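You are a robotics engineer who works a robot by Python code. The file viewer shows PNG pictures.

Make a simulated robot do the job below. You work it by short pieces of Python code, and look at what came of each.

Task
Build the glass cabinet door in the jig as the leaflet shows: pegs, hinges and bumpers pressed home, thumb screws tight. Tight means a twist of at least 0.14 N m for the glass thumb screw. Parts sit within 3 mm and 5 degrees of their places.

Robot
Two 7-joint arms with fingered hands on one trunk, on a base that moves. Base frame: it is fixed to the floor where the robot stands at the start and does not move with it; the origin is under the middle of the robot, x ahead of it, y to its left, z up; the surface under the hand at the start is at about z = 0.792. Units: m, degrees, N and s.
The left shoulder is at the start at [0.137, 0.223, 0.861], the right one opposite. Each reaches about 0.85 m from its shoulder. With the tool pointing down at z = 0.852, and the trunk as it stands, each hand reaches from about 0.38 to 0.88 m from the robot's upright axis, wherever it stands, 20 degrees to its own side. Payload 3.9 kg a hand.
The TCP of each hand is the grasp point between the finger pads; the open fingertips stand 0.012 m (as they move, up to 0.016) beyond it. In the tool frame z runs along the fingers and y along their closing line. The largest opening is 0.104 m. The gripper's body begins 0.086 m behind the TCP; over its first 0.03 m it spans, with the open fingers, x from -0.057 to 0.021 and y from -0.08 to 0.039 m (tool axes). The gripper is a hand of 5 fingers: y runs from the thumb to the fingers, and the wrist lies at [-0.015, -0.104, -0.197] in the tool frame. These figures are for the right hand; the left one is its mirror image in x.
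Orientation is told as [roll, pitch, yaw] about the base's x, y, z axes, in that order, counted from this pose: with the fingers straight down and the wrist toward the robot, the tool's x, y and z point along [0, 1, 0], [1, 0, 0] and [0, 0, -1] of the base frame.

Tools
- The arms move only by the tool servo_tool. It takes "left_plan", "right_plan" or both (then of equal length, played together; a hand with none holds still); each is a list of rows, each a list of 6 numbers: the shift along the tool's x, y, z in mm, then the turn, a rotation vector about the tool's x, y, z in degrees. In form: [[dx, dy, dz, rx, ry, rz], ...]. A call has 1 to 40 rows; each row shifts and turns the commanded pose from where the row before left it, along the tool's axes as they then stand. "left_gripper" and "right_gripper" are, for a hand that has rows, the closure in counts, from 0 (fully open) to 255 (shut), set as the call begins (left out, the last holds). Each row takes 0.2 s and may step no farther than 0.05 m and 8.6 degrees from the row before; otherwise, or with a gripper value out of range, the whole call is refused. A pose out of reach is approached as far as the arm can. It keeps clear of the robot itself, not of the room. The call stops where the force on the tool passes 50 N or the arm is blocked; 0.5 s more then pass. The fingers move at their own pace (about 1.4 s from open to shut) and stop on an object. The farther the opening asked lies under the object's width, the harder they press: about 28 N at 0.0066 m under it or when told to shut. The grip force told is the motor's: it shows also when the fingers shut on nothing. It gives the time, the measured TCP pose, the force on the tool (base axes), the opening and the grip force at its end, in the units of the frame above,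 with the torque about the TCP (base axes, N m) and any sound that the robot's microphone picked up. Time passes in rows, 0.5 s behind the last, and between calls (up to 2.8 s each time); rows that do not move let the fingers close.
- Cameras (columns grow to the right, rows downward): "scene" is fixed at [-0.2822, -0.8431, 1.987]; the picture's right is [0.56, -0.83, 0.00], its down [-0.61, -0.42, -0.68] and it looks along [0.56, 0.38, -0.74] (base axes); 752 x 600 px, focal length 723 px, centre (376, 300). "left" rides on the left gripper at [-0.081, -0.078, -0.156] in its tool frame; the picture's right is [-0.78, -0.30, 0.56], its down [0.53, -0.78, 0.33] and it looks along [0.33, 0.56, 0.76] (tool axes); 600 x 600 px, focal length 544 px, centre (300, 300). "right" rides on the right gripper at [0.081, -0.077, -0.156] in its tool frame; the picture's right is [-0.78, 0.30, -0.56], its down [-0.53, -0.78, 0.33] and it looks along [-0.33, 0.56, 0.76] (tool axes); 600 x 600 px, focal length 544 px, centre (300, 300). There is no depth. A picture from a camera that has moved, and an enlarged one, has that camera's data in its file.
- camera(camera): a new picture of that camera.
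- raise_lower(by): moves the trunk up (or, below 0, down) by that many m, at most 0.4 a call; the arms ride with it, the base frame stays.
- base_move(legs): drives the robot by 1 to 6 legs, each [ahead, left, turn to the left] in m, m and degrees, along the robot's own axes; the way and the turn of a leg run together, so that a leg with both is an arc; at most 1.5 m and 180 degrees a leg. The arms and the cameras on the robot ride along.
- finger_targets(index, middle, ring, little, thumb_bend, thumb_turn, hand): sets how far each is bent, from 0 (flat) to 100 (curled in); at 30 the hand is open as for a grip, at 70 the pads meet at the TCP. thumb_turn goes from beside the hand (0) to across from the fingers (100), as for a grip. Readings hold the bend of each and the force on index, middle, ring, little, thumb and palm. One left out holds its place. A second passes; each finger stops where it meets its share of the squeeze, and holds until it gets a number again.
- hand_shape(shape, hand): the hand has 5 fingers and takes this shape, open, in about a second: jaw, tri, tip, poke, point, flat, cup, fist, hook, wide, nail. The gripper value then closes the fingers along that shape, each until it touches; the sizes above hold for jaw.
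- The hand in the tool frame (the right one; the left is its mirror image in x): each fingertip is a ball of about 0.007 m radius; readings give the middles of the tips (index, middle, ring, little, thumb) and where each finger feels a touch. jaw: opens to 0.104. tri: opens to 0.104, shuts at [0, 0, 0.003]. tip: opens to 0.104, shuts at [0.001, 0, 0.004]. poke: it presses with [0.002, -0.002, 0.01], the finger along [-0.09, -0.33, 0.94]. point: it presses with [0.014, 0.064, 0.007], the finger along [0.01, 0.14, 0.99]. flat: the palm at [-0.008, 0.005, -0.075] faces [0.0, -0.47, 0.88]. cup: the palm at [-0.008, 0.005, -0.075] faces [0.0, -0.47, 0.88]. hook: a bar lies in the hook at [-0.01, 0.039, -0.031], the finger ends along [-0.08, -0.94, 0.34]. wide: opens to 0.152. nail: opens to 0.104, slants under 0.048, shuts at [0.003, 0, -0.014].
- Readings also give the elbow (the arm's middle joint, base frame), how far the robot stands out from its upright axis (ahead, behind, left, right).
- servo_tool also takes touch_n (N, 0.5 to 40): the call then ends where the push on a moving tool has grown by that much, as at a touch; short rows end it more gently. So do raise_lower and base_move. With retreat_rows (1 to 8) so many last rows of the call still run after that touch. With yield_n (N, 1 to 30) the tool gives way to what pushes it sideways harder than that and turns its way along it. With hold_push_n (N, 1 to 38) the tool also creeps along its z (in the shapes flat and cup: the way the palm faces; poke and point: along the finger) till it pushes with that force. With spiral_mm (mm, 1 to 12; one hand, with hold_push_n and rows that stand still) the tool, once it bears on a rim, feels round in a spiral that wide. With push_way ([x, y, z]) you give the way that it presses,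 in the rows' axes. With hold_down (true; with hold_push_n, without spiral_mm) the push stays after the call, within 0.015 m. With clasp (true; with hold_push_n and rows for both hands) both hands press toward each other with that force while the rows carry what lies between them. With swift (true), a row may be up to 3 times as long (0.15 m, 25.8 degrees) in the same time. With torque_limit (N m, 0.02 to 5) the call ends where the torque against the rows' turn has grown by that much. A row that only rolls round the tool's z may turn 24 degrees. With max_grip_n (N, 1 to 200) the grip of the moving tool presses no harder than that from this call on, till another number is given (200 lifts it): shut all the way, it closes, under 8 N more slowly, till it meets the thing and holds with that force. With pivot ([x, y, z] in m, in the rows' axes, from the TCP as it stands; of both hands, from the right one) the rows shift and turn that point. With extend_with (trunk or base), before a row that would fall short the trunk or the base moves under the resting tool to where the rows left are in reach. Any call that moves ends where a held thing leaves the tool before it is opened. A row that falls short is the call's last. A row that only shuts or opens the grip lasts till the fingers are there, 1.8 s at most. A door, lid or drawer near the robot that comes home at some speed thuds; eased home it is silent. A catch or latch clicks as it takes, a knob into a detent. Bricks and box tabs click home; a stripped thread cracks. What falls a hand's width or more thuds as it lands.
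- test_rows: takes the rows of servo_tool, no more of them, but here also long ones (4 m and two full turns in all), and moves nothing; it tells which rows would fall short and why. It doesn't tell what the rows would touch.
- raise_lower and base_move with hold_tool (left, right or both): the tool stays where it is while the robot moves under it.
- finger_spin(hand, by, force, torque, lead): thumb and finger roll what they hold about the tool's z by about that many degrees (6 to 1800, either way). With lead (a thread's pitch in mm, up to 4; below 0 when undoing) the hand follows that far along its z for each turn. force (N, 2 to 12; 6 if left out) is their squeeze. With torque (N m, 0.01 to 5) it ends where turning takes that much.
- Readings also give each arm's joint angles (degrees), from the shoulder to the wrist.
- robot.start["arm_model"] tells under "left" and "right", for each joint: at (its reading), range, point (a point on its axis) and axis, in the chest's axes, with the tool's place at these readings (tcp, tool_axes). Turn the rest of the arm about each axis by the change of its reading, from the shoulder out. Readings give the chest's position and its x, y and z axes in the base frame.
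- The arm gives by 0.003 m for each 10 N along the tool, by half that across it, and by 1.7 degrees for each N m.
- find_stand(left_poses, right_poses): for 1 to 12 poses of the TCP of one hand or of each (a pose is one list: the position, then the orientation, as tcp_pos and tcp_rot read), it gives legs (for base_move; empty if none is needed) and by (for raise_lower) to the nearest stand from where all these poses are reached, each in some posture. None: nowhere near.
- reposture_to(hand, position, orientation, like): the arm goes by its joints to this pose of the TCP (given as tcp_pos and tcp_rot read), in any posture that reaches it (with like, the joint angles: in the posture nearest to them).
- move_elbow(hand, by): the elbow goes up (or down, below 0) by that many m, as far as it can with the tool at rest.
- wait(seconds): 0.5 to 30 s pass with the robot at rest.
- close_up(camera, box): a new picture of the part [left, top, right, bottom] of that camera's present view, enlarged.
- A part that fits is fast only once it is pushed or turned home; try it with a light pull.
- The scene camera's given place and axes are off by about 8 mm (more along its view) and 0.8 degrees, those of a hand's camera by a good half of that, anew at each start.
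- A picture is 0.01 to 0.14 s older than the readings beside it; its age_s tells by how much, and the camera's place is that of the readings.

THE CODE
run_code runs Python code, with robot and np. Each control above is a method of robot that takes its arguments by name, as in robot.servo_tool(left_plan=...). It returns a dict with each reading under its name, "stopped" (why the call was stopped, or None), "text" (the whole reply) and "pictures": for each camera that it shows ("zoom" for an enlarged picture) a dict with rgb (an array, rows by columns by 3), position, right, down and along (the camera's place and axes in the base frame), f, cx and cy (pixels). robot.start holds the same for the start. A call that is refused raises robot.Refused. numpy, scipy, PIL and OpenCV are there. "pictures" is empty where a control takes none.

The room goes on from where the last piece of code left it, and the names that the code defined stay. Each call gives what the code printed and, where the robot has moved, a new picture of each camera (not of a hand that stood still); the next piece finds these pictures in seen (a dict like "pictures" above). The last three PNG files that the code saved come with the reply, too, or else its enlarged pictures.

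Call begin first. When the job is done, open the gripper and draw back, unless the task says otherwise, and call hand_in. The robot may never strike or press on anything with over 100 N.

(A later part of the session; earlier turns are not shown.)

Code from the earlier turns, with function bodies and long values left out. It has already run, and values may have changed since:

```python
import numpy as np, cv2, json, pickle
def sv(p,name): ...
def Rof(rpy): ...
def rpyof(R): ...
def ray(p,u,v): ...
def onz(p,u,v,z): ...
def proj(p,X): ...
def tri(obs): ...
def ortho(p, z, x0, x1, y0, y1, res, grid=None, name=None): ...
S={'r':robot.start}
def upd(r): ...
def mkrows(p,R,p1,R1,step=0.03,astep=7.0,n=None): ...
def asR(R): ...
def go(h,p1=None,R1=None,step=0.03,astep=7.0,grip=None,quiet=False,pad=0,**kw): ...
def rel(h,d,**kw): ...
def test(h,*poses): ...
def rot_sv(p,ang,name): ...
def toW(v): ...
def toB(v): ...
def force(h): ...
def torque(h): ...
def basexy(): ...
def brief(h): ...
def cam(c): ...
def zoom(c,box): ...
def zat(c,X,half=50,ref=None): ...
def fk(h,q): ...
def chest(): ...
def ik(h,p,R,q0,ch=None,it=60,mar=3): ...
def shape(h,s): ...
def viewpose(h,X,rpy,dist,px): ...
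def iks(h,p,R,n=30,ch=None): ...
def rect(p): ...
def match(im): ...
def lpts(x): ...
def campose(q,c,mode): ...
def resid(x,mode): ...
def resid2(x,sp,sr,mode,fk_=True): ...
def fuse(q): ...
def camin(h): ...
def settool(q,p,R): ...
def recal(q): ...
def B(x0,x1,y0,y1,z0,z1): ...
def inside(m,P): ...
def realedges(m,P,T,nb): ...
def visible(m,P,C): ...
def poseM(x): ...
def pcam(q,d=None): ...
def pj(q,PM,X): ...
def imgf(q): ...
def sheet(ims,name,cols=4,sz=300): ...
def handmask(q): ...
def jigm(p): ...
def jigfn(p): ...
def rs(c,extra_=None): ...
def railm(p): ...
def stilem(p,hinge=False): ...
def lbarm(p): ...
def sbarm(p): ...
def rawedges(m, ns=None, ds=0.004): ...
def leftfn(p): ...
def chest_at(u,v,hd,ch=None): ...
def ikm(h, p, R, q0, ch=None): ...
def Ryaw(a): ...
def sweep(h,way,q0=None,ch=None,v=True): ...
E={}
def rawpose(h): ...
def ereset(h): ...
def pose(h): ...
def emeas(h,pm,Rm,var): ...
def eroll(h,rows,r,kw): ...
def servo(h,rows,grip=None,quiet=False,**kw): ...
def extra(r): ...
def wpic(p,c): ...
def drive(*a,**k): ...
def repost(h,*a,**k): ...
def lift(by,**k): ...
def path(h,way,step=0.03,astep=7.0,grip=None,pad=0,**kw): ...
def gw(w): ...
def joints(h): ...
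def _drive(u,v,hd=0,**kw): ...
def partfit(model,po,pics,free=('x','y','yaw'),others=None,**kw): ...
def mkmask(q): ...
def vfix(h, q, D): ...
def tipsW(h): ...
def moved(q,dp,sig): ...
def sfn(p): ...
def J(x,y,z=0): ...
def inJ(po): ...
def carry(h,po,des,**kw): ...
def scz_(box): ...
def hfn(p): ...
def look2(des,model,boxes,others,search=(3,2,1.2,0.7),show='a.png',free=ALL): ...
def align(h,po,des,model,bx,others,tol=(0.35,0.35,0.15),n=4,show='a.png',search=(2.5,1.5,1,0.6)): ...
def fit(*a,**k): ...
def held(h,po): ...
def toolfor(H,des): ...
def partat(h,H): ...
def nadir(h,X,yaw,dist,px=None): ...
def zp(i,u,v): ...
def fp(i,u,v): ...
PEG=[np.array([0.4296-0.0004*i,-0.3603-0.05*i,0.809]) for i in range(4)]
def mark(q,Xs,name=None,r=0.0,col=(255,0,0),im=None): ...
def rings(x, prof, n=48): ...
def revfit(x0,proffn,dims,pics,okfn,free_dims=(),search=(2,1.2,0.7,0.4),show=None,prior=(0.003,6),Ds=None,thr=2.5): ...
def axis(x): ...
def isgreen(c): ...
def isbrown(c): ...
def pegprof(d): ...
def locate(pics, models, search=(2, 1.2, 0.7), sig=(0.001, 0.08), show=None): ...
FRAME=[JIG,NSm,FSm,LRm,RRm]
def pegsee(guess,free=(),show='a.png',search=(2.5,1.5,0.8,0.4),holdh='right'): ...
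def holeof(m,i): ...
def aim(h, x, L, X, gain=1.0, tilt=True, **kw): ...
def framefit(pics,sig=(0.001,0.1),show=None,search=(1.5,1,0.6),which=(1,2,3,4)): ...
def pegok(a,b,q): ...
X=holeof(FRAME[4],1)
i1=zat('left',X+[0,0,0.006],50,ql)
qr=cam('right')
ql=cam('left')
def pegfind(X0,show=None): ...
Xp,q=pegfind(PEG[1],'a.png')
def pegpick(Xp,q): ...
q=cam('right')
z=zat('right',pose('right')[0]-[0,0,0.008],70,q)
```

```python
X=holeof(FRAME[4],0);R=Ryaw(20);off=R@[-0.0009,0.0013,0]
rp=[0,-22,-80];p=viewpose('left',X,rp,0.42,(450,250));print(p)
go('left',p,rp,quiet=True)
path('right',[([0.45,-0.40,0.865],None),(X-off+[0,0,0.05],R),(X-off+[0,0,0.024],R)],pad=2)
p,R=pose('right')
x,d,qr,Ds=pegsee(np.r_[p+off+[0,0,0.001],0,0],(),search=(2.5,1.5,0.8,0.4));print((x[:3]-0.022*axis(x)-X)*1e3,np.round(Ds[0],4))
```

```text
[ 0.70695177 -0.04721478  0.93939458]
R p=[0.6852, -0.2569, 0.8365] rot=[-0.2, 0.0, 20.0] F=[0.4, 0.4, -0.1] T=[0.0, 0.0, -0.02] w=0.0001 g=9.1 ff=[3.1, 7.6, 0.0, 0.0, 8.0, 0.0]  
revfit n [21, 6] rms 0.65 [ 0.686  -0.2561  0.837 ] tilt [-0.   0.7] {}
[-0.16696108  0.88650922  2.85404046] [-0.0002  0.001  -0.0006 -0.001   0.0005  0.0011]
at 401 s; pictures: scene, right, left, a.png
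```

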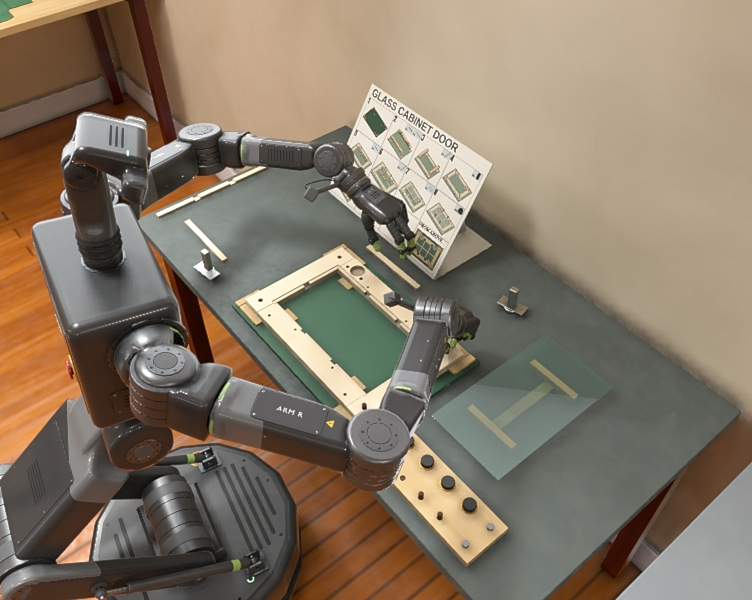

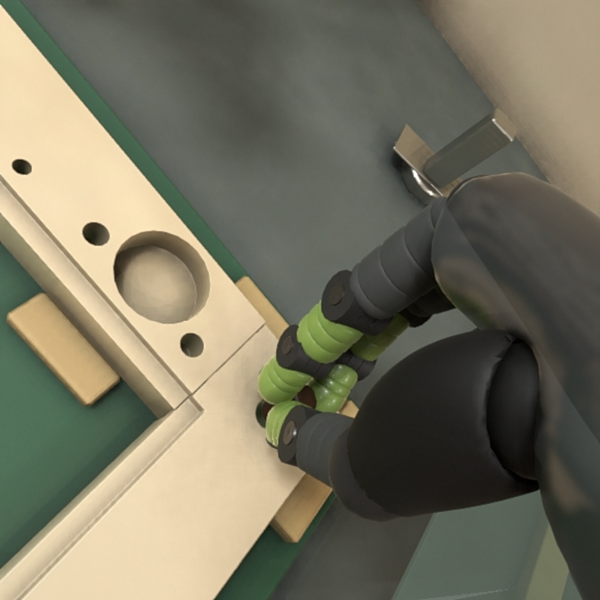

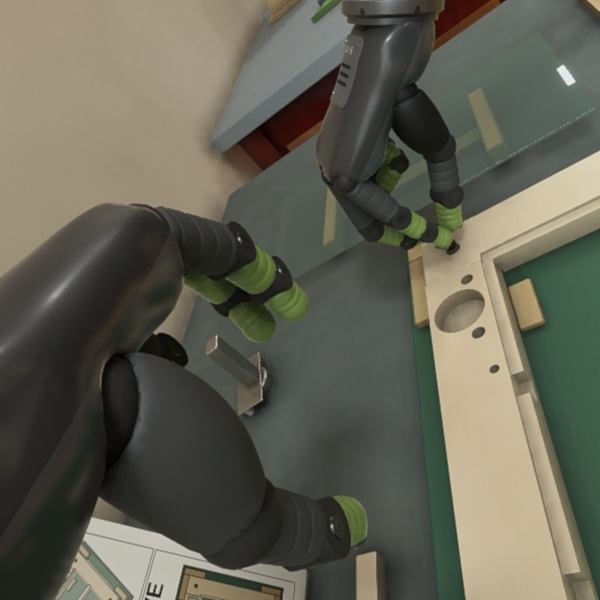

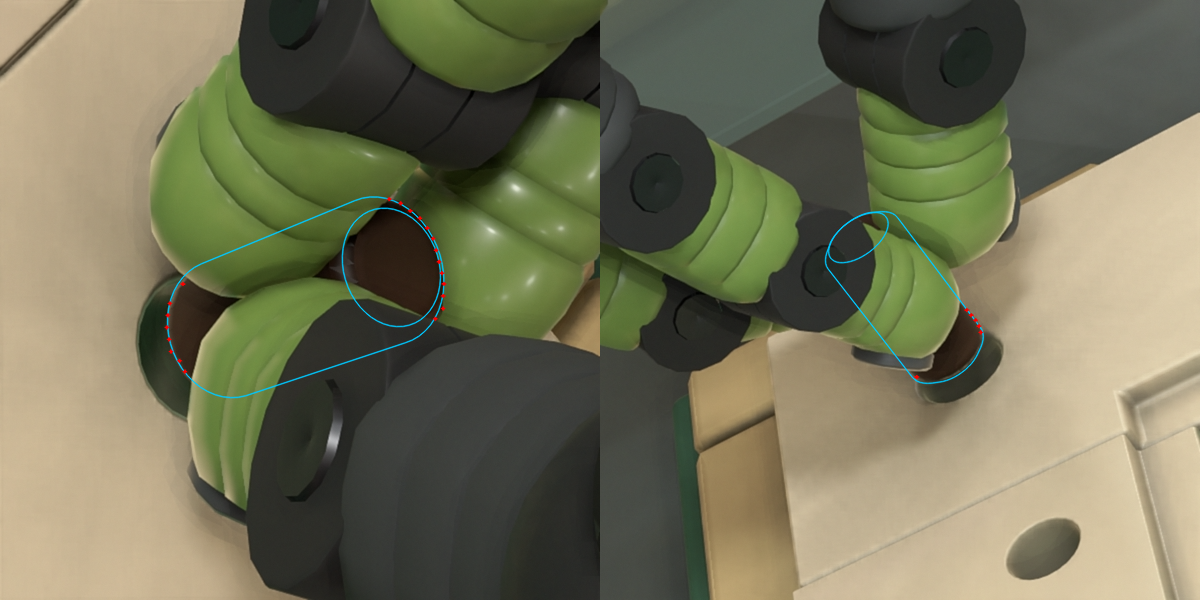

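```python
rel('right',[0.00017,-0.0007,-0.002],pad=1);z0=rawpose('right')[0]
r=servo('right',[[0]*6]*10,hold_push_n=4,spiral_mm=2.5);print((rawpose('right')[0]-z0)*1e3,S['right_fingertips'])
def two(X,name='a.png'):
    qr=cam('right');ql=cam('left');sheet([zat('right',X,55,qr),zat('left',X,50,ql)],name,2,600)
two(X+[0,0,0.006])
```

```text
R p=[0.6852, -0.2575, 0.8342] rot=[-0.2, 0.0, 20.0] F=[-0.5, 0.6, -0.8] T=[0.01, 0.02, 0.0] w=0.0001 g=9.5 ff=[3.0, 7.7, 0.0, 0.0, 8.0, 0.1]  
R p=[0.6827, -0.2583, 0.8236] rot=[0.1, 0.1, 19.9] F=[-2.1, -0.2, 3.2] T=[0.05, 0.01, 0.0] w=0.0000 g=9.1 ff=[0.0, 4.7, 0.1, 0.0, 5.9, 0.0]  the right tool went since the first touch: [-0.0024, -0.0012, -0.0015]
[ -2.12821069  -0.92234443 -10.2       ] [[0.0082, -0.0013, 0.0032], [-0.0097, 0.0017, 0.0015], [-0.0249, -0.0055, -0.0659], [-0.037, -0.0063, -0.0708], [-0.0004, -0.0035, 0.0007]]
at 420 s; pictures: scene, right, a.png
```

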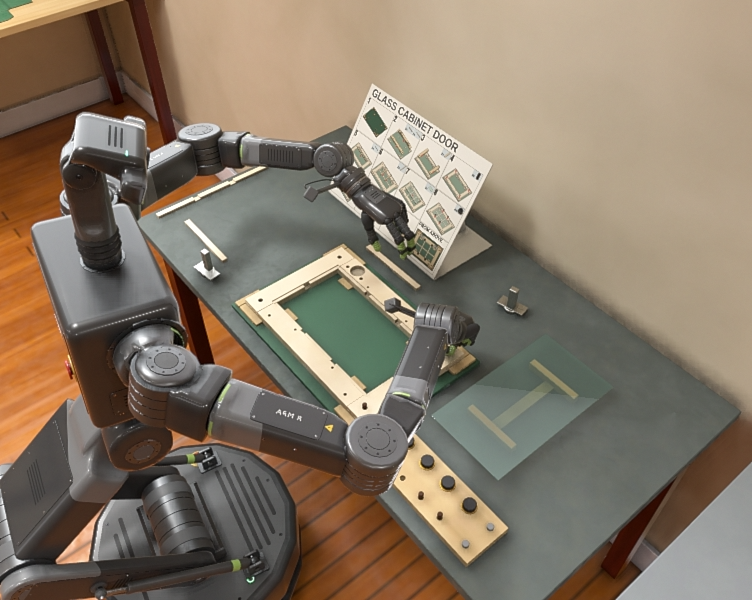

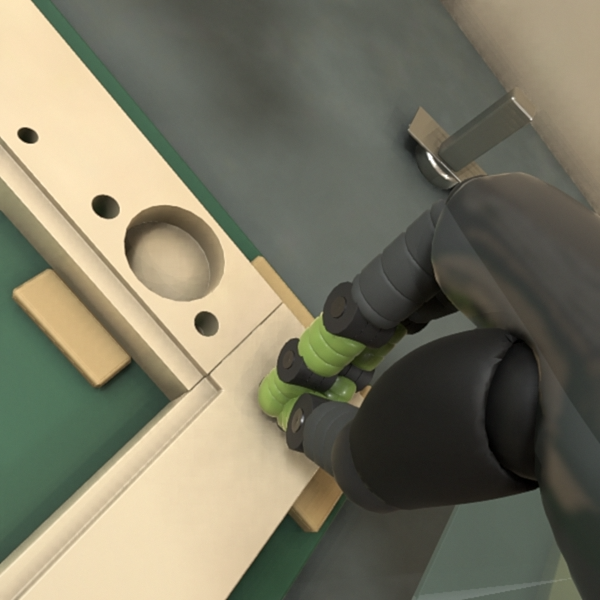

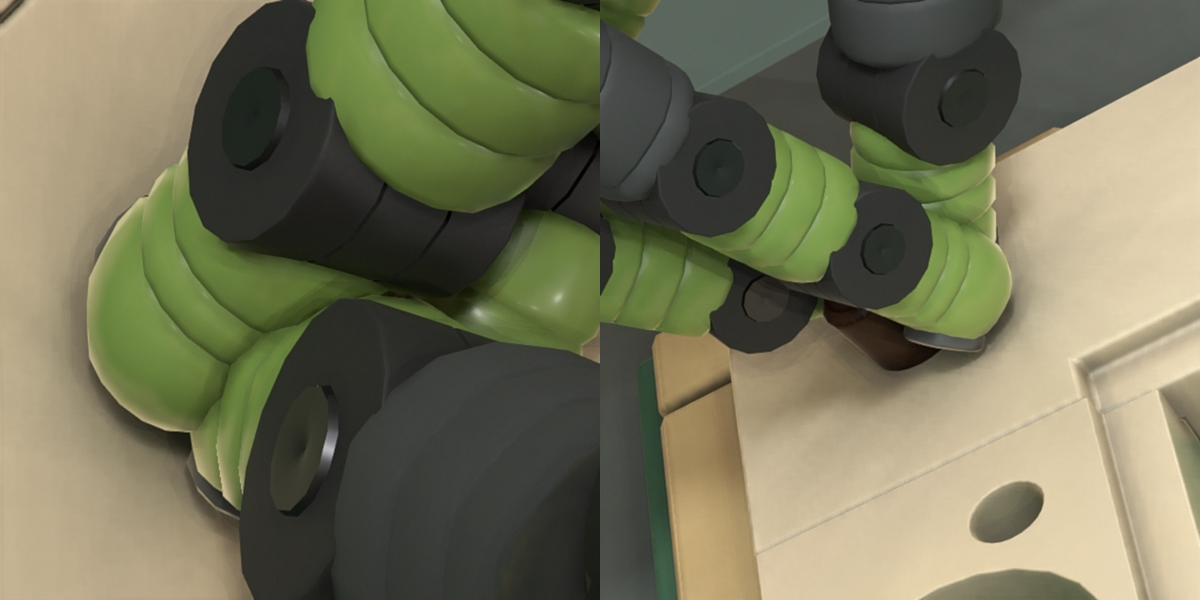

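```python
rel('right',[0,0,0.002],pad=1,max_grip_n=2)
two(X+[0,0,0.006],'b.png')
rel('right',[0,0,0.014],step=0.002,pad=1)
two(X+[0,0,0.006])
```

```text
R p=[0.6823, -0.258, 0.825] rot=[0.1, 0.1, 19.9] F=[-1.8, 0.6, 1.1] T=[-0.0, 0.01, -0.01] w=0.0000 g=2.0 ff=[4.2, 1.6, 0.0, 0.1, 0.0, 0.1]  
R p=[0.683, -0.2594, 0.8328] rot=[0.1, 0.1, 19.9] F=[-0.5, 0.3, 1.1] T=[-0.02, -0.01, 0.0] w=0.0000 g=2.2 ff=[0.0, 1.2, 0.1, 0.0, 0.0, 0.0] STOP:stopped in row 7 (right hand): the held thing left the tool; the commanded pose is now the measured one stopped in row 7 (right hand): the held thing left the tool; the commanded pose is now the measured one
at 422 s; pictures: scene, right, b.png, a.png
```

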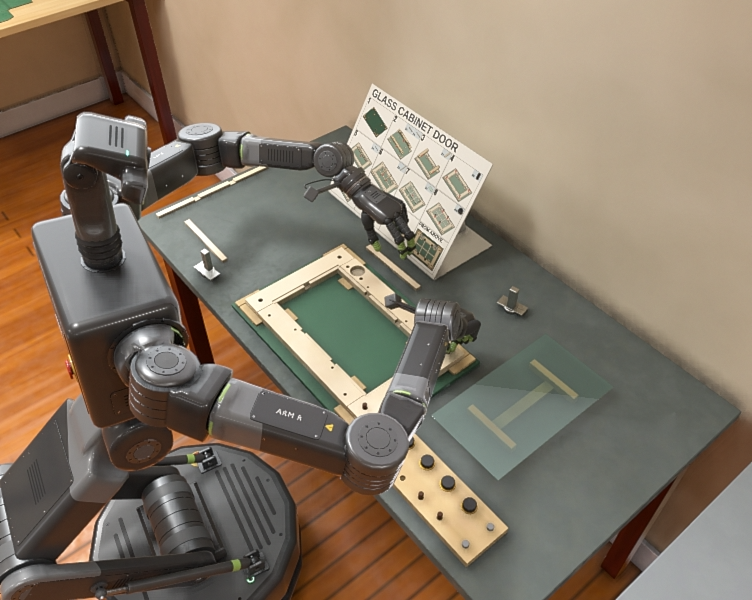

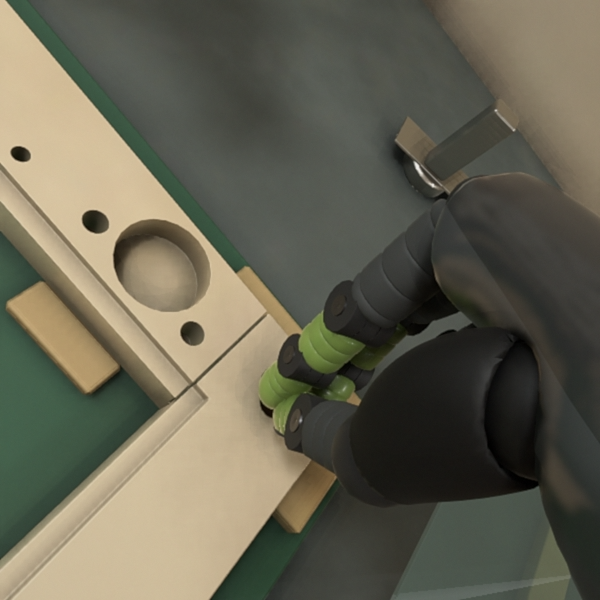

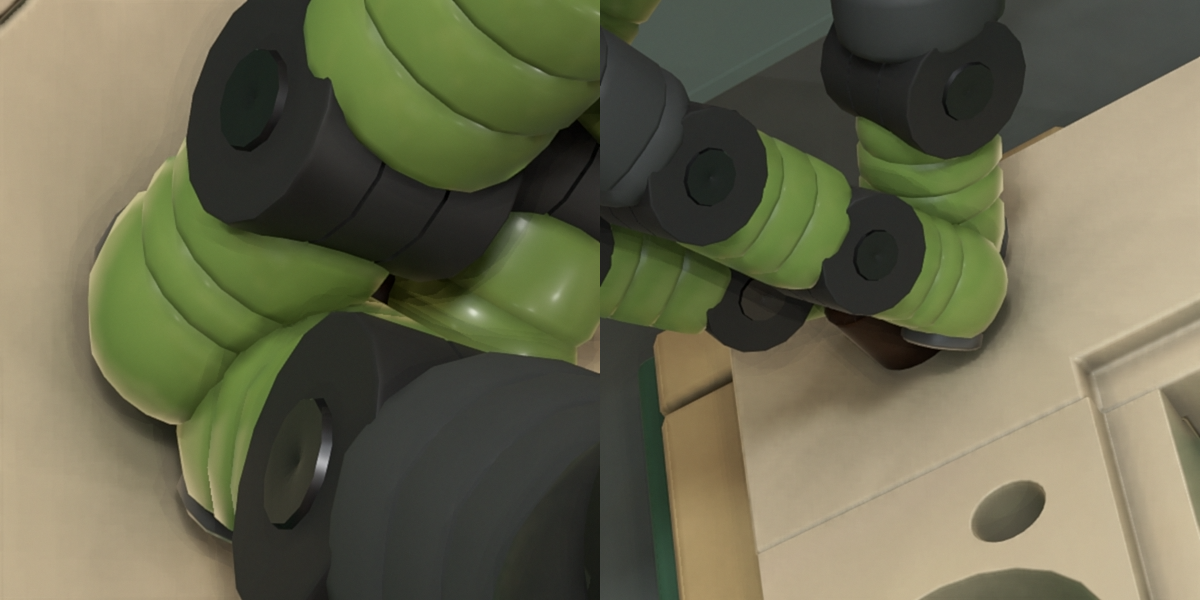

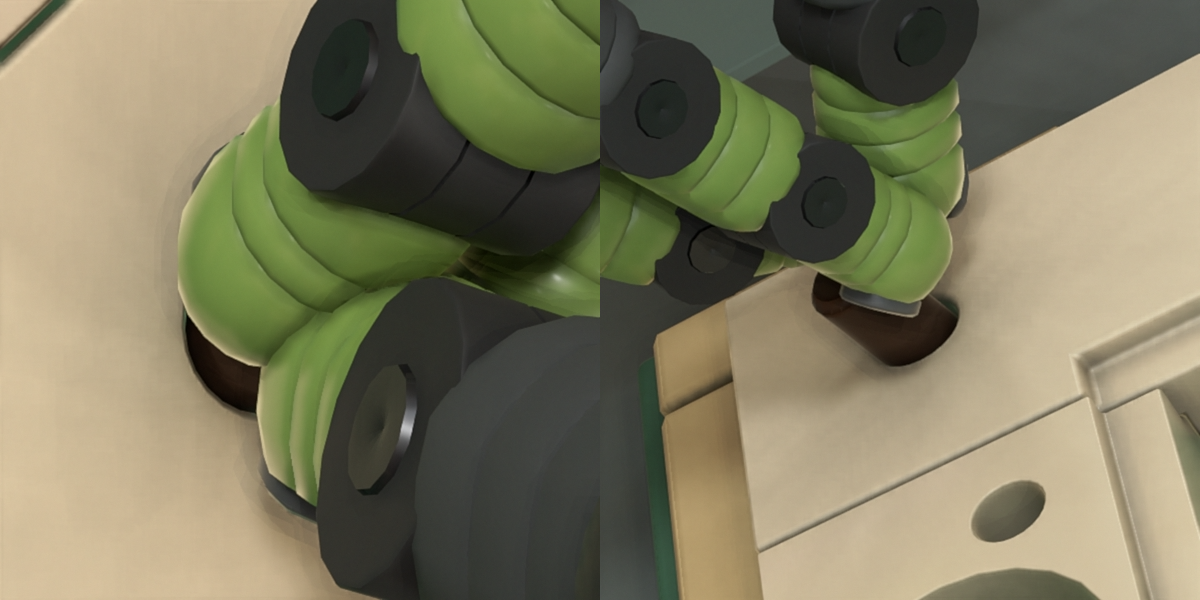

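```python
rel('right',[0,0,0.012],step=0.003,pad=1)
rel('right',[0,0,0.012],grip=gw(0.03),pad=4)
qr=cam('right');ql=cam('left');c=X+[0,0,0.006];zr=zat('right',c,55,qr);zl=zat('left',c,50,ql)
Ds=locate([qr,ql,zr,zl],FRAME)
pf=lambda d:[[(0.0037,0),(0.0049,0.0012),(0.0049,0.012)]]
x,d=revfit(np.r_[X+[0.003,0,0.015],0,12],pf,{},[zr,zl],lambda a,b,q:isbrown(a) and b[0]>120 and not isgreen(b),search=(4,3,2,1,0.5),prior=(0.005,10),show='a.png',Ds=Ds[2:]);print((x[:3]-X)*1e3)
```

```text
R p=[0.6831, -0.2601, 0.8451] rot=[0.1, 0.1, 19.9] F=[0.5, -0.8, -0.3] T=[0.02, -0.0, 0.0] w=0.0000 g=2.0 ff=[0.0, 0.7, 0.0, 0.0, 0.1, 0.1]  
R p=[0.6829, -0.2599, 0.8571] rot=[0.1, 0.1, 19.9] F=[0.1, 0.2, 0.4] T=[0.02, -0.01, -0.01] w=0.0291 g=0.1 ff=[0.1, 0.0, 0.0, 0.1, 0.0, 0.1]  
revfit n [35, 39] rms 0.96 [ 0.6888 -0.2579  0.8233] tilt [ 7.3 18.4] {}
[ 2.8220973  -0.92180504 11.21069886]
at 424 s; pictures: scene, right, a.png
```

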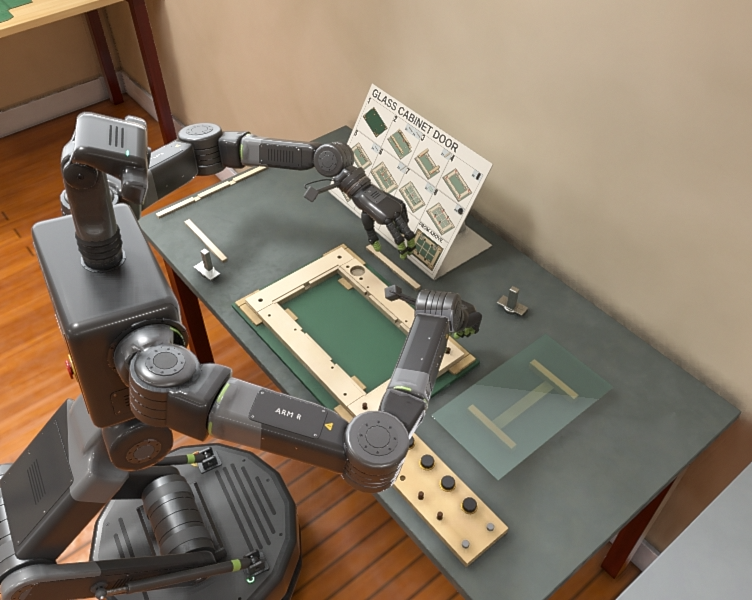

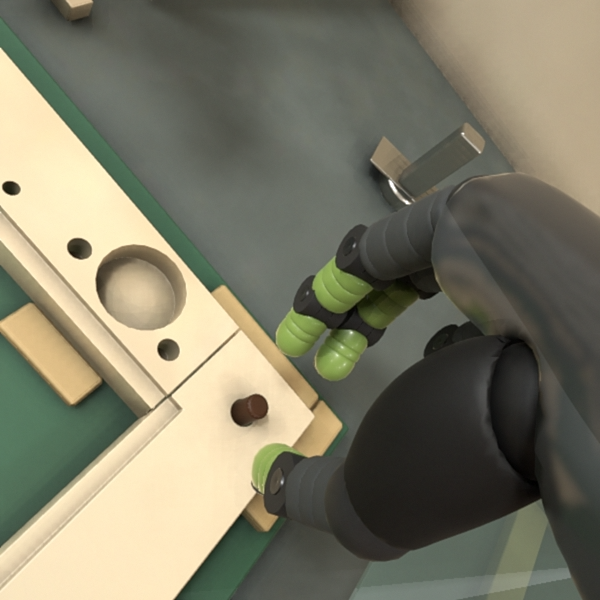

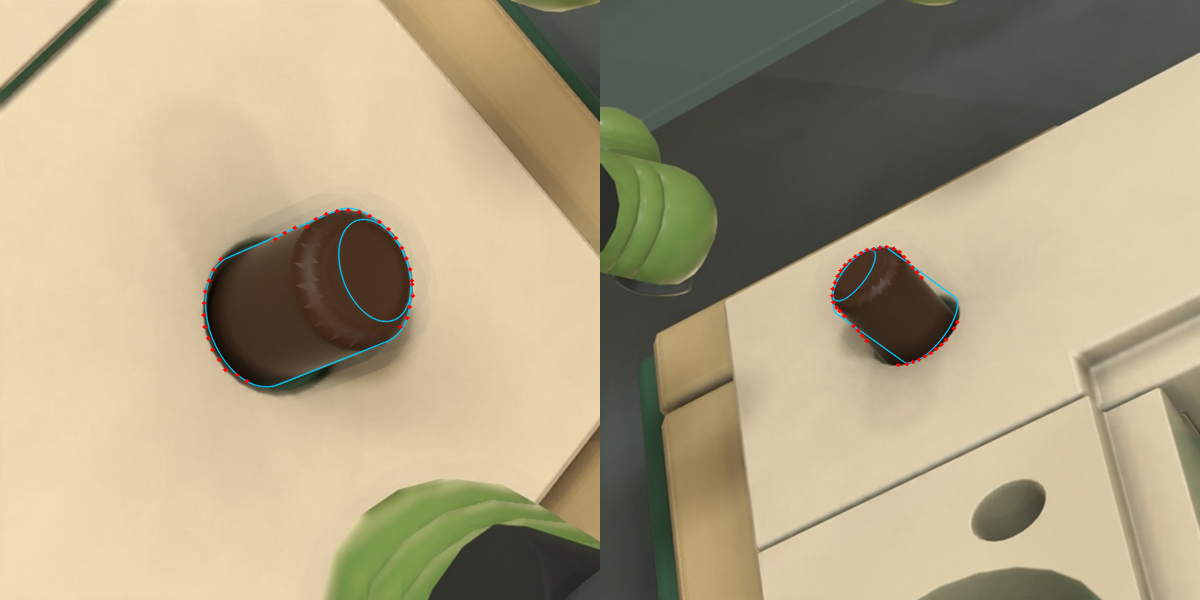

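```python
rel('right',[0,0,0.015],quiet=True)
X=holeof(FRAME[3],0)
rp=[0,-22,-75];p=viewpose('left',X,rp,0.42,(450,250));print(p)
path('left',[([0.62,0.15,0.96],[0,-15,-80]),(p,rp)],quiet=False,pad=1) if False else path('left',[([0.62,0.15,0.96],[0,-15,-80]),(p,rp)],pad=1)
path('right',[(PEG[2]+[0,0,0.06],[0,0,20]),(PEG[2]+[0,0,0.025],[0,0,20])],grip=gw(0.026),pad=3)
Xp,q=pegfind(PEG[2]);print(Xp)
pegpick(Xp,q)
def pegoff():
    t=np.array(S['right_fingertips'])[[0,1,4],:2];A=2*(t[1:]-t[0]);b=(t[1:]**2).sum(1)-(t[0]**2).sum();return np.r_[np.linalg.solve(A,b),0]
R=Ryaw(45);off=R@pegoff();print(pegoff())
way=[([0.45,-0.42,0.875],Ryaw(20)),([0.48,-0.1,0.875],Ryaw(35)),(X-off+[0,0,0.055],R),(X-off+[0,0,0.024],R)]
t=test('right',*way)
if 'every row' in t['text']:
    path('right',way,pad=2);p,R=pose('right')
    x,d,qr,Ds=pegsee(np.r_[p+off+[0,0,0.001],0,0],(),search=(2.5,1.5,0.8,0.4));print((x[:3]-0.022*axis(x)-X)*1e3,np.round(Ds[0],4))
```

```text
[0.47159438 0.32606733 0.93939458]
L p=[0.4733, 0.3254, 0.9384] rot=[0.0, -22.1, -74.9] F=[0.3, 0.6, -0.2] T=[-0.03, 0.0, -0.01] w=0.0695 g=0.1 ff=[0.0, 0.1, 0.0, 0.1, 0.1, 0.1]  
R p=[0.4285, -0.4612, 0.8339] rot=[0.0, 0.1, 19.9] F=[0.5, 0.1, 0.9] T=[-0.03, 0.04, 0.01] w=0.0273 g=0.0 ff=[0.1, 0.0, 0.0, 0.1, 0.0, 0.1]  
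revfit n [29] rms 1.09 [ 0.4268 -0.46    0.811 ] tilt [0. 0.] {}
[ 0.4278545  -0.46054099  0.809     ]
R p=[0.4269, -0.4612, 0.81] rot=[0.0, 0.0, 20.0] F=[0.7, -0.2, -0.5] T=[-0.02, -0.04, -0.03] w=0.0273 g=0.1 ff=[0.0, 0.0, 0.0, 0.0, 0.0, 0.1]  
R p=[0.4268, -0.461, 0.8102] rot=[0.0, 0.1, 19.9] F=[0.4, -0.4, 0.0] T=[-0.0, -0.02, 0.01] w=0.0023 g=6.3 ff=[0.0, 6.1, 0.0, 0.0, 6.9, 0.0]  
[[0.0081, 0.0011, 0.0036], [-0.0083, 0.009, 0.0038], [-0.0248, -0.0062, -0.0635], [-0.037, -0.0057, -0.0697], [0.0013, -0.0073, 0.0015]]
R p=[0.4267, -0.4607, 0.8414] rot=[0.0, 0.1, 19.9] F=[-0.6, -0.2, -0.3] T=[0.0, 0.0, -0.01] w=0.0016 g=6.1 ff=[0.9, 5.0, 0.0, 0.0, 4.4, 0.0]  
[[0.0081, 0.0011, 0.0036], [-0.0091, 0.0092, 0.0027], [-0.0246, -0.0048, -0.0663], [-0.037, -0.0057, -0.0697], [-0.0007, -0.0085, 0.0028]]
[-0.00214467  0.00165761  0.        ]
test 15 every row is in reach
right fingertips at the last pose, as now bent (base frame): [[0.475, -0.008, 0.832], [0.49, -0.019, 0.832], [0.485, -0.04, 0.901], [0.49, -0.051, 0.905], [0.471, -0.021, 0.832]]
R p=[0.4628, 0.1171, 0.8363] rot=[-0.1, -0.1, 45.0] F=[0.5, 0.5, 0.7] T=[-0.02, 0.01, 0.0] w=0.0027 g=6.4 ff=[2.4, 5.3, 0.0, 0.1, 4.8, 0.0]  
revfit n [16, 21] rms 0.62 [0.4661 0.1174 0.8376] tilt [1.9 0.6] {}
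[-3.09090042  2.92489803  3.54242115] [-0.0003  0.0008  0.0009 -0.0001  0.0005 -0.    ]
at 445 s; pictures: scene, right, left, a.png
```

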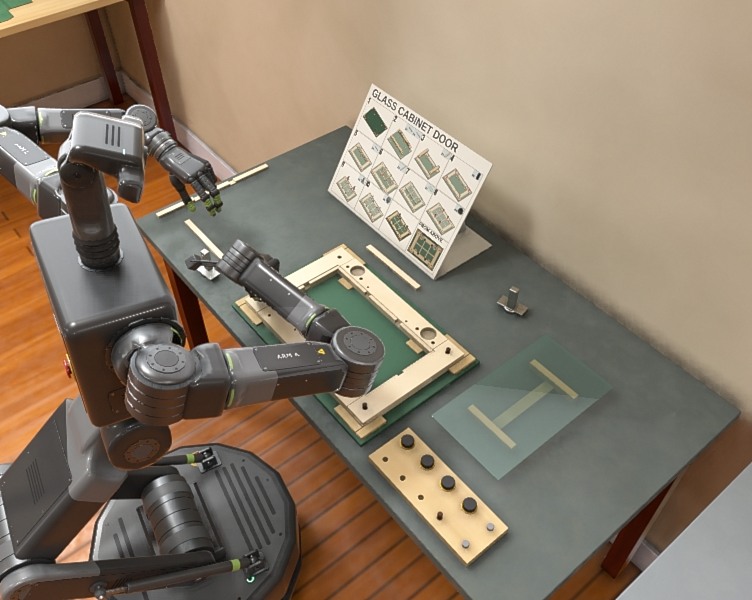

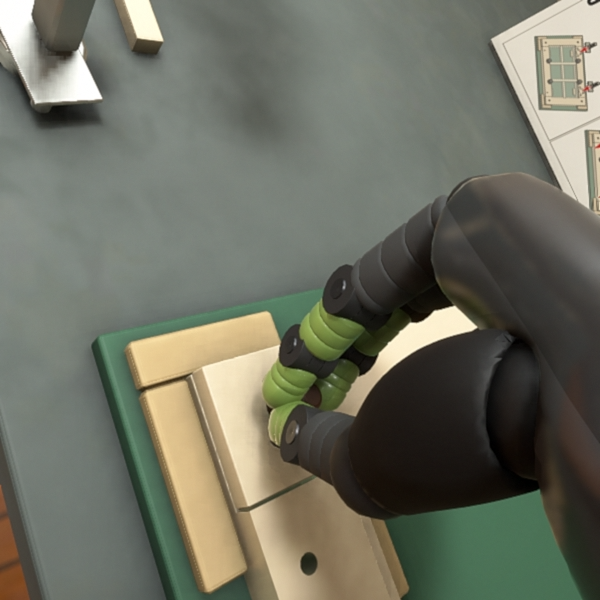

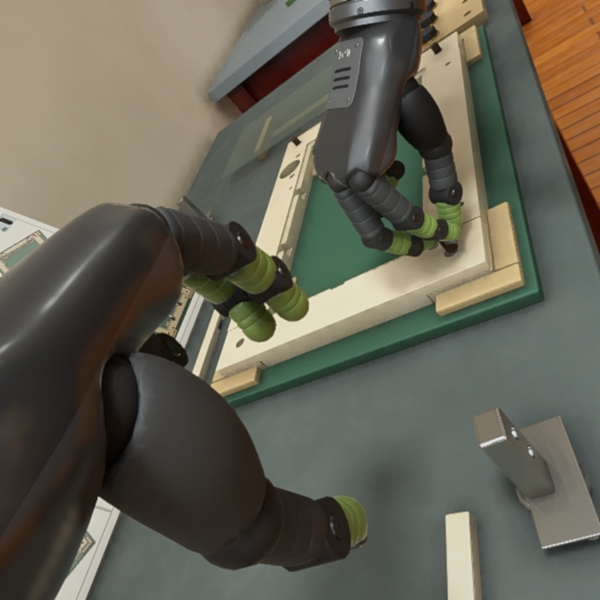

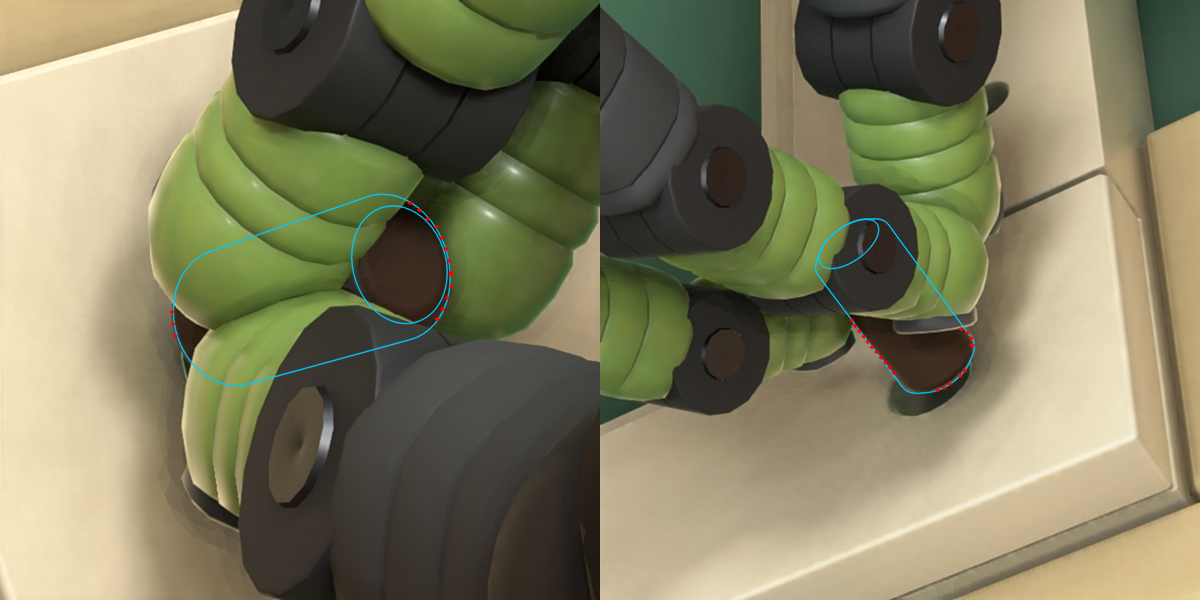

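```python
def pegcentre(x,X,n=3,zz=0.0015):
    for i in range(n):
        g=aim('right',x,0.022,X+[0,0,zz],gain=1.0 if i==0 else 0.8,tilt=False)
        x,d,qr,Ds=pegsee(g,(),search=(1.5,0.8,0.4));er=(x[:3]-0.022*axis(x)-X)*1e3;print(er)
        if np.hypot(*er[:2])<0.5:break
    return x,er
x,er=pegcentre(x,X)
if np.hypot(*er[:2])<0.8:
    z0=rawpose('right')[0][2]
    for i in range(5):
        rel('right',[0,0,-0.0018],pad=1)
        if force('right')[2]>2.5:break
    print(z0-rawpose('right')[0][2]);two(X+[0,0,0.006],'b.png')
```

```text
revfit n [18, 17] rms 0.52 [0.4696 0.1138 0.8351] tilt [0.  1.7] {}
[ 0.03377266 -1.37521858  1.05958746]
revfit n [18, 22] rms 0.62 [0.4693 0.1148 0.8358] tilt [1.7 1.2] {}
[-0.0912773   0.22554708  1.6799732 ]
R p=[0.4668, 0.1146, 0.8317] rot=[-0.1, -0.0, 45.0] F=[0.9, 0.1, 0.5] T=[-0.06, 0.02, 0.0] w=0.0027 g=5.5 ff=[2.3, 5.4, 0.0, 0.0, 4.8, 0.1]  
R p=[0.4667, 0.1145, 0.8299] rot=[-0.1, -0.0, 45.0] F=[-1.0, 0.1, 0.6] T=[-0.02, 0.0, 0.02] w=0.0027 g=6.3 ff=[2.4, 5.3, 0.1, 0.0, 4.8, 0.0]  
R p=[0.4666, 0.1144, 0.8283] rot=[-0.1, -0.0, 45.0] F=[1.1, 0.3, -0.1] T=[-0.01, -0.0, 0.02] w=0.0027 g=6.4 ff=[2.4, 5.6, 0.0, 0.1, 4.8, 0.1]  
R p=[0.4666, 0.1144, 0.8264] rot=[-0.1, -0.0, 45.0] F=[0.1, -0.1, -0.5] T=[-0.0, 0.01, -0.02] w=0.0027 g=5.9 ff=[2.5, 5.4, 0.1, 0.1, 4.9, 0.1]  
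R p=[0.4668, 0.1143, 0.8243] rot=[-0.1, -0.0, 45.0] F=[-0.3, -0.7, 0.8] T=[-0.01, -0.0, -0.04] w=0.0027 g=6.6 ff=[2.6, 5.2, 0.0, 0.1, 4.9, 0.0]  
0.00979999999999992
at 450 s; pictures: scene, right, a.png, b.png
```

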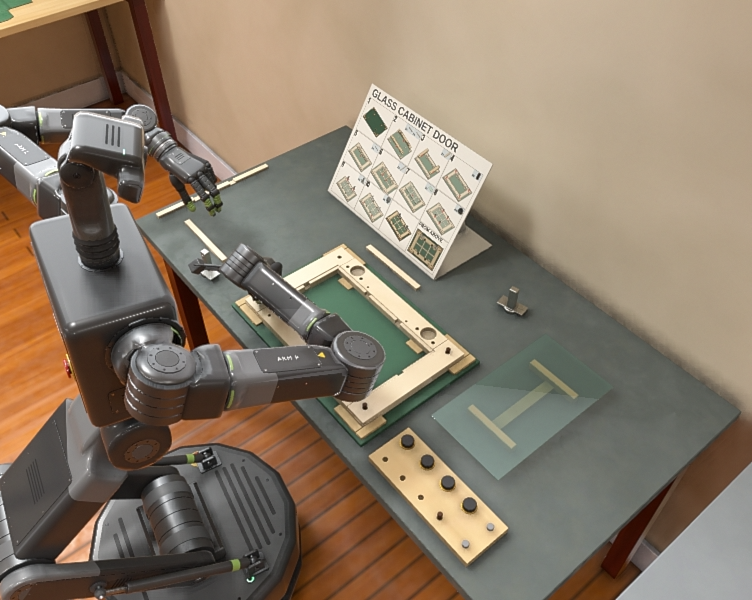

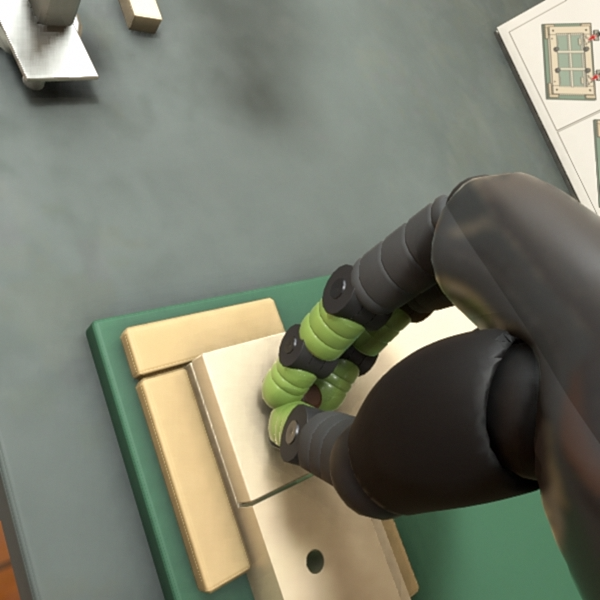

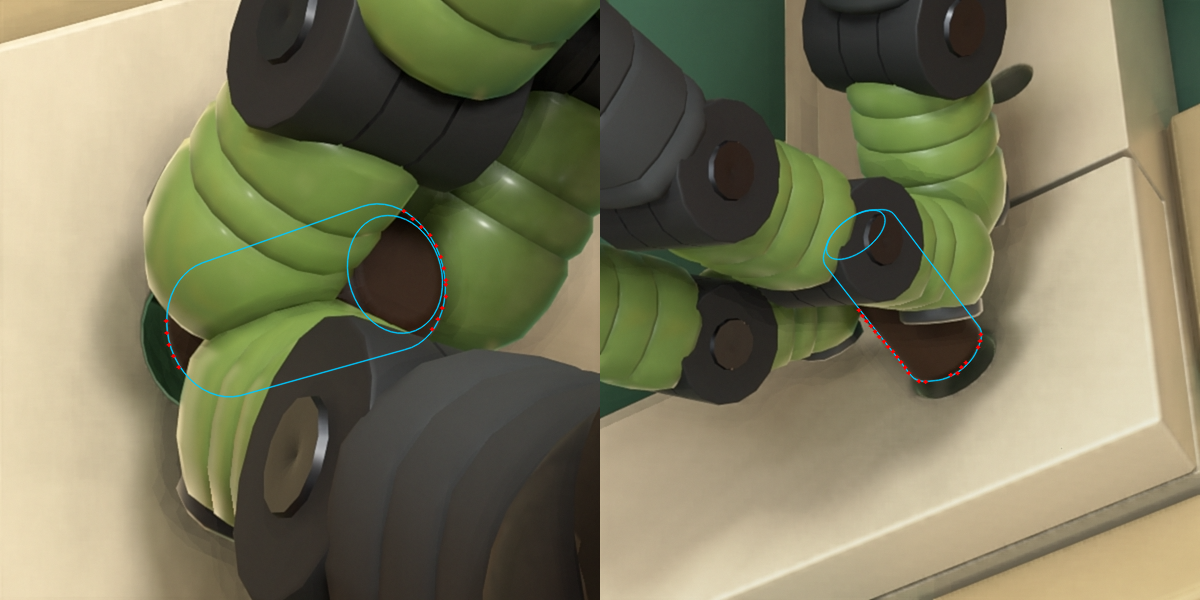

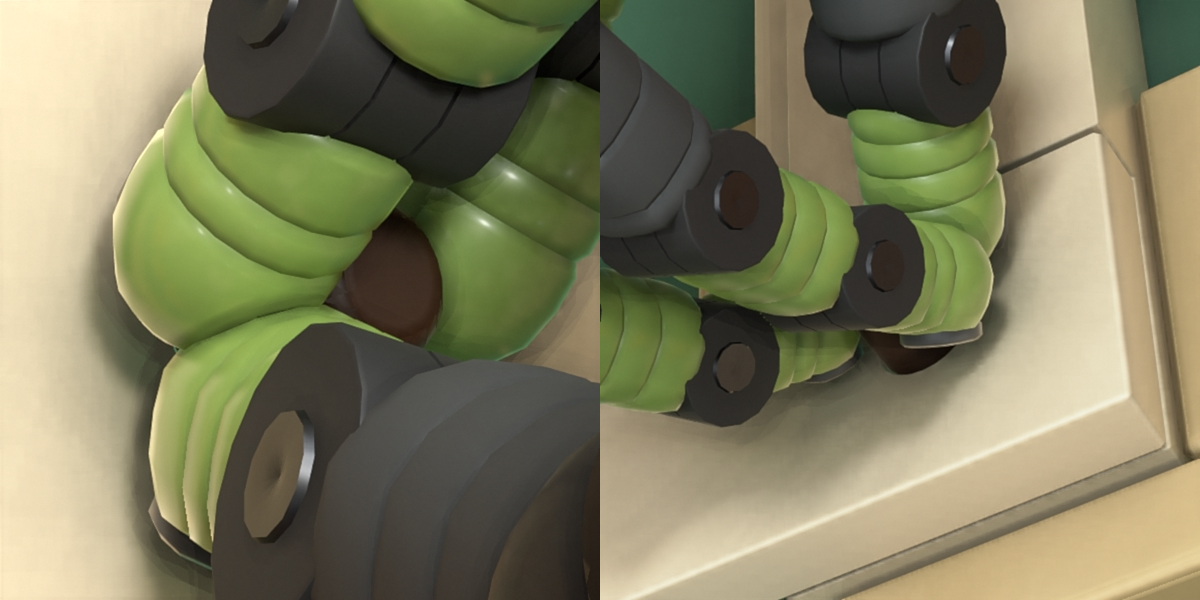

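```python
servo('right',[[0]*6]*3,gw(0.026),quiet=True);rel('right',[0,0,0.045],step=0.01,quiet=True)
X=holeof(FRAME[3],1)
rp=[0,-22,-80];p=viewpose('left',X,rp,0.42,(450,250));print(p)
go('left',p,rp,quiet=True)
path('right',[([0.48,-0.1,0.875],Ryaw(35)),(PEG[3]+[0.01,0.05,0.065],[0,0,20]),(PEG[3]+[0,0,0.025],[0,0,20])],grip=gw(0.026),pad=3)
Xp,q=pegfind(PEG[3],'b.png');print(Xp)
pegpick(Xp+[0.0003,-0.0004,0],q)
R=Ryaw(45);off=R@pegoff();print(pegoff())
way=[([0.45,-0.47,0.875],Ryaw(20)),([0.58,-0.15,0.875],Ryaw(35)),(X-off+[0,0,0.055],R)]
t=test('right',*way)
if 'every row' in t['text']:
    path('right',way,pad=1,quiet=True);go('right',X-off+[0,0,0.025],R,pad=2);p,R=pose('right')
    x,d,qr,Ds=pegsee(np.r_[p+off+[0,0,0.001],0,0],(),search=(2.5,1.5,0.8,0.4));print((x[:3]-0.022*axis(x)-X)*1e3,np.round(Ds[0],4))
```

```text
[0.70994198 0.32228288 0.93939458]
R p=[0.4299, -0.5091, 0.8341] rot=[-0.1, -0.2, 20.2] F=[-0.6, 0.2, 0.1] T=[-0.01, -0.02, -0.02] w=0.0290 g=0.0 ff=[0.1, 0.0, 0.1, 0.0, 0.0, 0.1]  
revfit n [28] rms 0.55 [ 0.4275 -0.5094  0.8111] tilt [0. 0.] {}
[ 0.42867833 -0.5100111   0.809     ]
R p=[0.4278, -0.5116, 0.8097] rot=[0.1, 0.0, 19.9] F=[0.5, -0.6, 0.3] T=[-0.0, -0.02, 0.04] w=0.0290 g=0.0 ff=[0.0, 0.1, 0.1, 0.0, 0.0, 0.0]  
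R p=[0.4276, -0.5117, 0.8097] rot=[0.2, 0.1, 19.9] F=[-1.0, 0.2, 0.6] T=[0.03, 0.02, 0.03] w=0.0029 g=6.6 ff=[5.0, 2.8, 0.0, 0.1, 3.6, 0.0]  
[[0.0087, 0.0088, 0.0035], [-0.0094, 0.0017, 0.0021], [-0.0248, -0.0062, -0.0647], [-0.036, -0.0068, -0.069], [0.0006, -0.0065, 0.0019]]
R p=[0.4277, -0.5118, 0.8409] rot=[0.2, 0.1, 19.8] F=[-0.3, -0.1, -0.7] T=[0.04, -0.02, 0.03] w=0.0029 g=5.9 ff=[4.5, 2.9, 0.0, 0.0, 3.4, 0.0]  
[[0.0087, 0.0088, 0.0035], [-0.0094, 0.0017, 0.0021], [-0.0256, -0.0049, -0.0658], [-0.0367, -0.005, -0.0708], [0.0006, -0.0065, 0.0019]]
[0.00036932 0.00341624 0.        ]
test 15 every row is in reach
right fingertips at the last pose, as now bent (base frame): [[0.693, -0.071, 0.86], [0.696, -0.091, 0.862], [0.698, -0.108, 0.929], [0.703, -0.118, 0.935], [0.683, -0.087, 0.862]]
Traceback (most recent call last):
  File "code90", line 13, in <module>
    path('right',way,pad=1,quiet=True);go('right',X-off+[0,0,0.025],R,pad=2);p,R=pose('right')
    ~~~~^^^^^^^^^^^^^^^^^^^^^^^^^^^^^^
TypeError: servo() got multiple values for argument 'quiet'
at 469 s; pictures: scene, right, left, b.png
```

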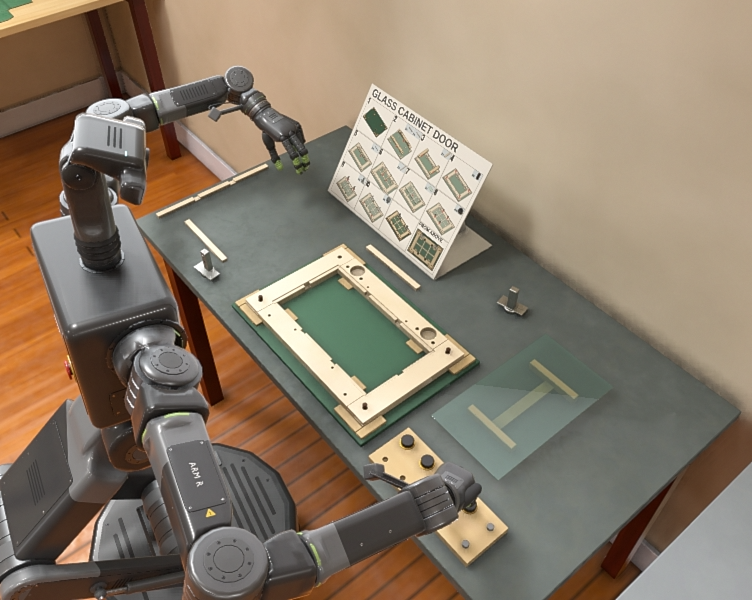

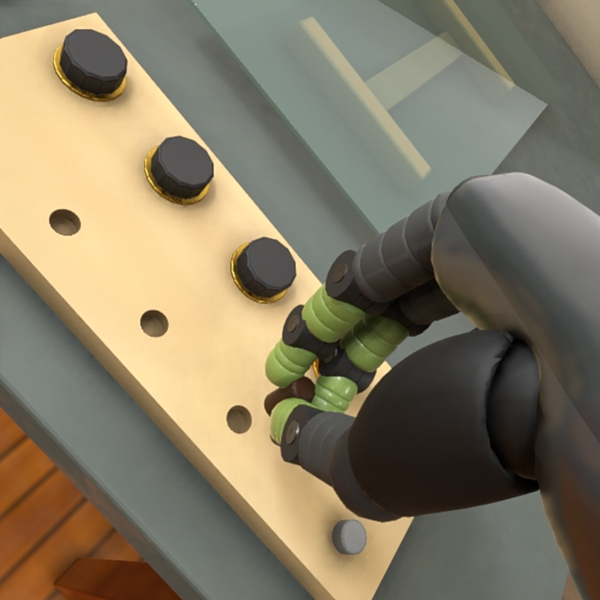

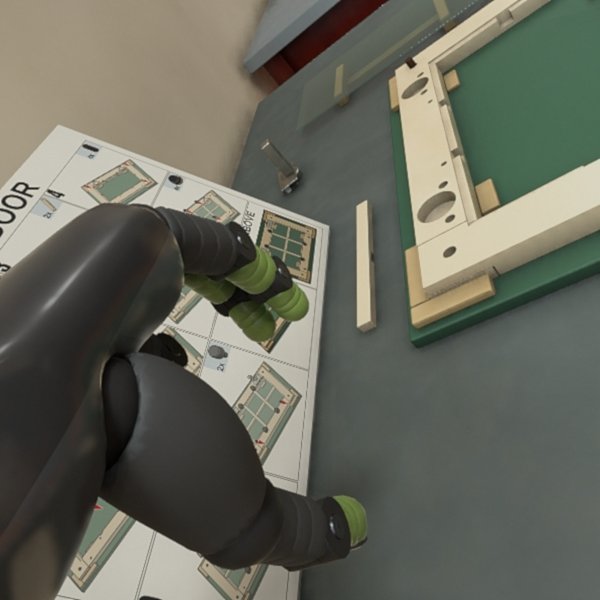

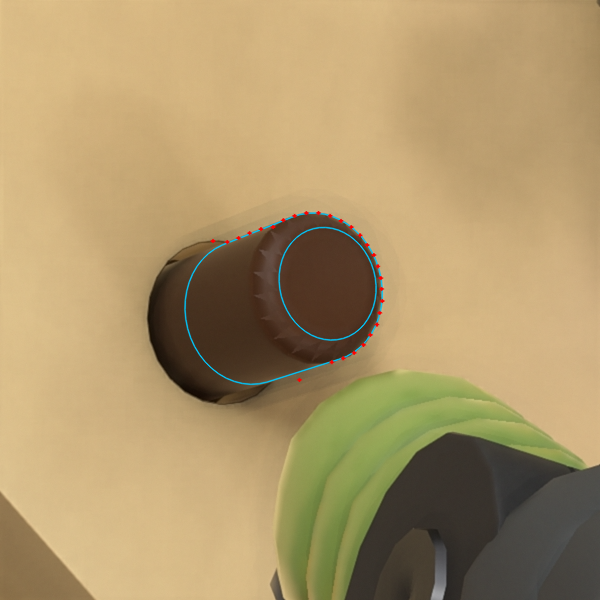

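```python
def path(h,way,step=0.03,astep=7.0,grip=None,pad=0,quiet=False,**kw):
    p,R=pose(h);rows=[]
    for p1,R1 in way:
        R1=R if R1 is None else asR(R1);rows+=mkrows(p,R,p1,R1,step,astep);p,R=np.array(p1,float),R1
    rows+=[[0]*6]*pad
    while rows:
        r=servo(h,rows[:40],grip,quiet or len(rows)>40,**kw);rows=rows[40:]
        if r['stopped']:break
    return r
path('right',way,pad=1,quiet=True);go('right',X-off+[0,0,0.025],R,pad=2);p,R=pose('right')
x,d,qr,Ds=pegsee(np.r_[p+off+[0,0,0.001],0,0],(),search=(2.5,1.5,0.8,0.4));print((x[:3]-0.022*axis(x)-X)*1e3,np.round(Ds[0],4))
F2=framefit([qr,cam('left')])
```

```text
R p=[0.6871, 0.1109, 0.8365] rot=[0.0, 0.0, 45.1] F=[-0.1, -0.1, 0.5] T=[-0.02, 0.02, 0.02] w=0.0000 g=8.1 ff=[6.1, 4.0, 0.0, 0.0, 6.2, 0.0]  
revfit n [23, 9] rms 0.80 [0.6894 0.1141 0.8378] tilt [-2.2  0.1] {}
[0.38465853 0.70519195 3.67600352] [-0.0001  0.0002  0.0008  0.0004  0.0002  0.0008]
1 [-110.44    0.15    0.      0.      0.      0.02] was [-110.44    0.15    0.      0.      0.      0.02]
2 [110.54   1.44   0.     0.     0.   179.96] was [110.3    0.2    0.     0.     0.   179.92]
3 [ -0.03 186.79   0.     0.     0.     0.04] was [ -0.6  185.45   0.     0.     0.    -0.2 ]
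4 [   0.33 -183.2     0.      0.      0.    179.69] was [  -0.26 -184.13    0.      0.      0.    179.84]
at 476 s; pictures: scene, right, a.png
```

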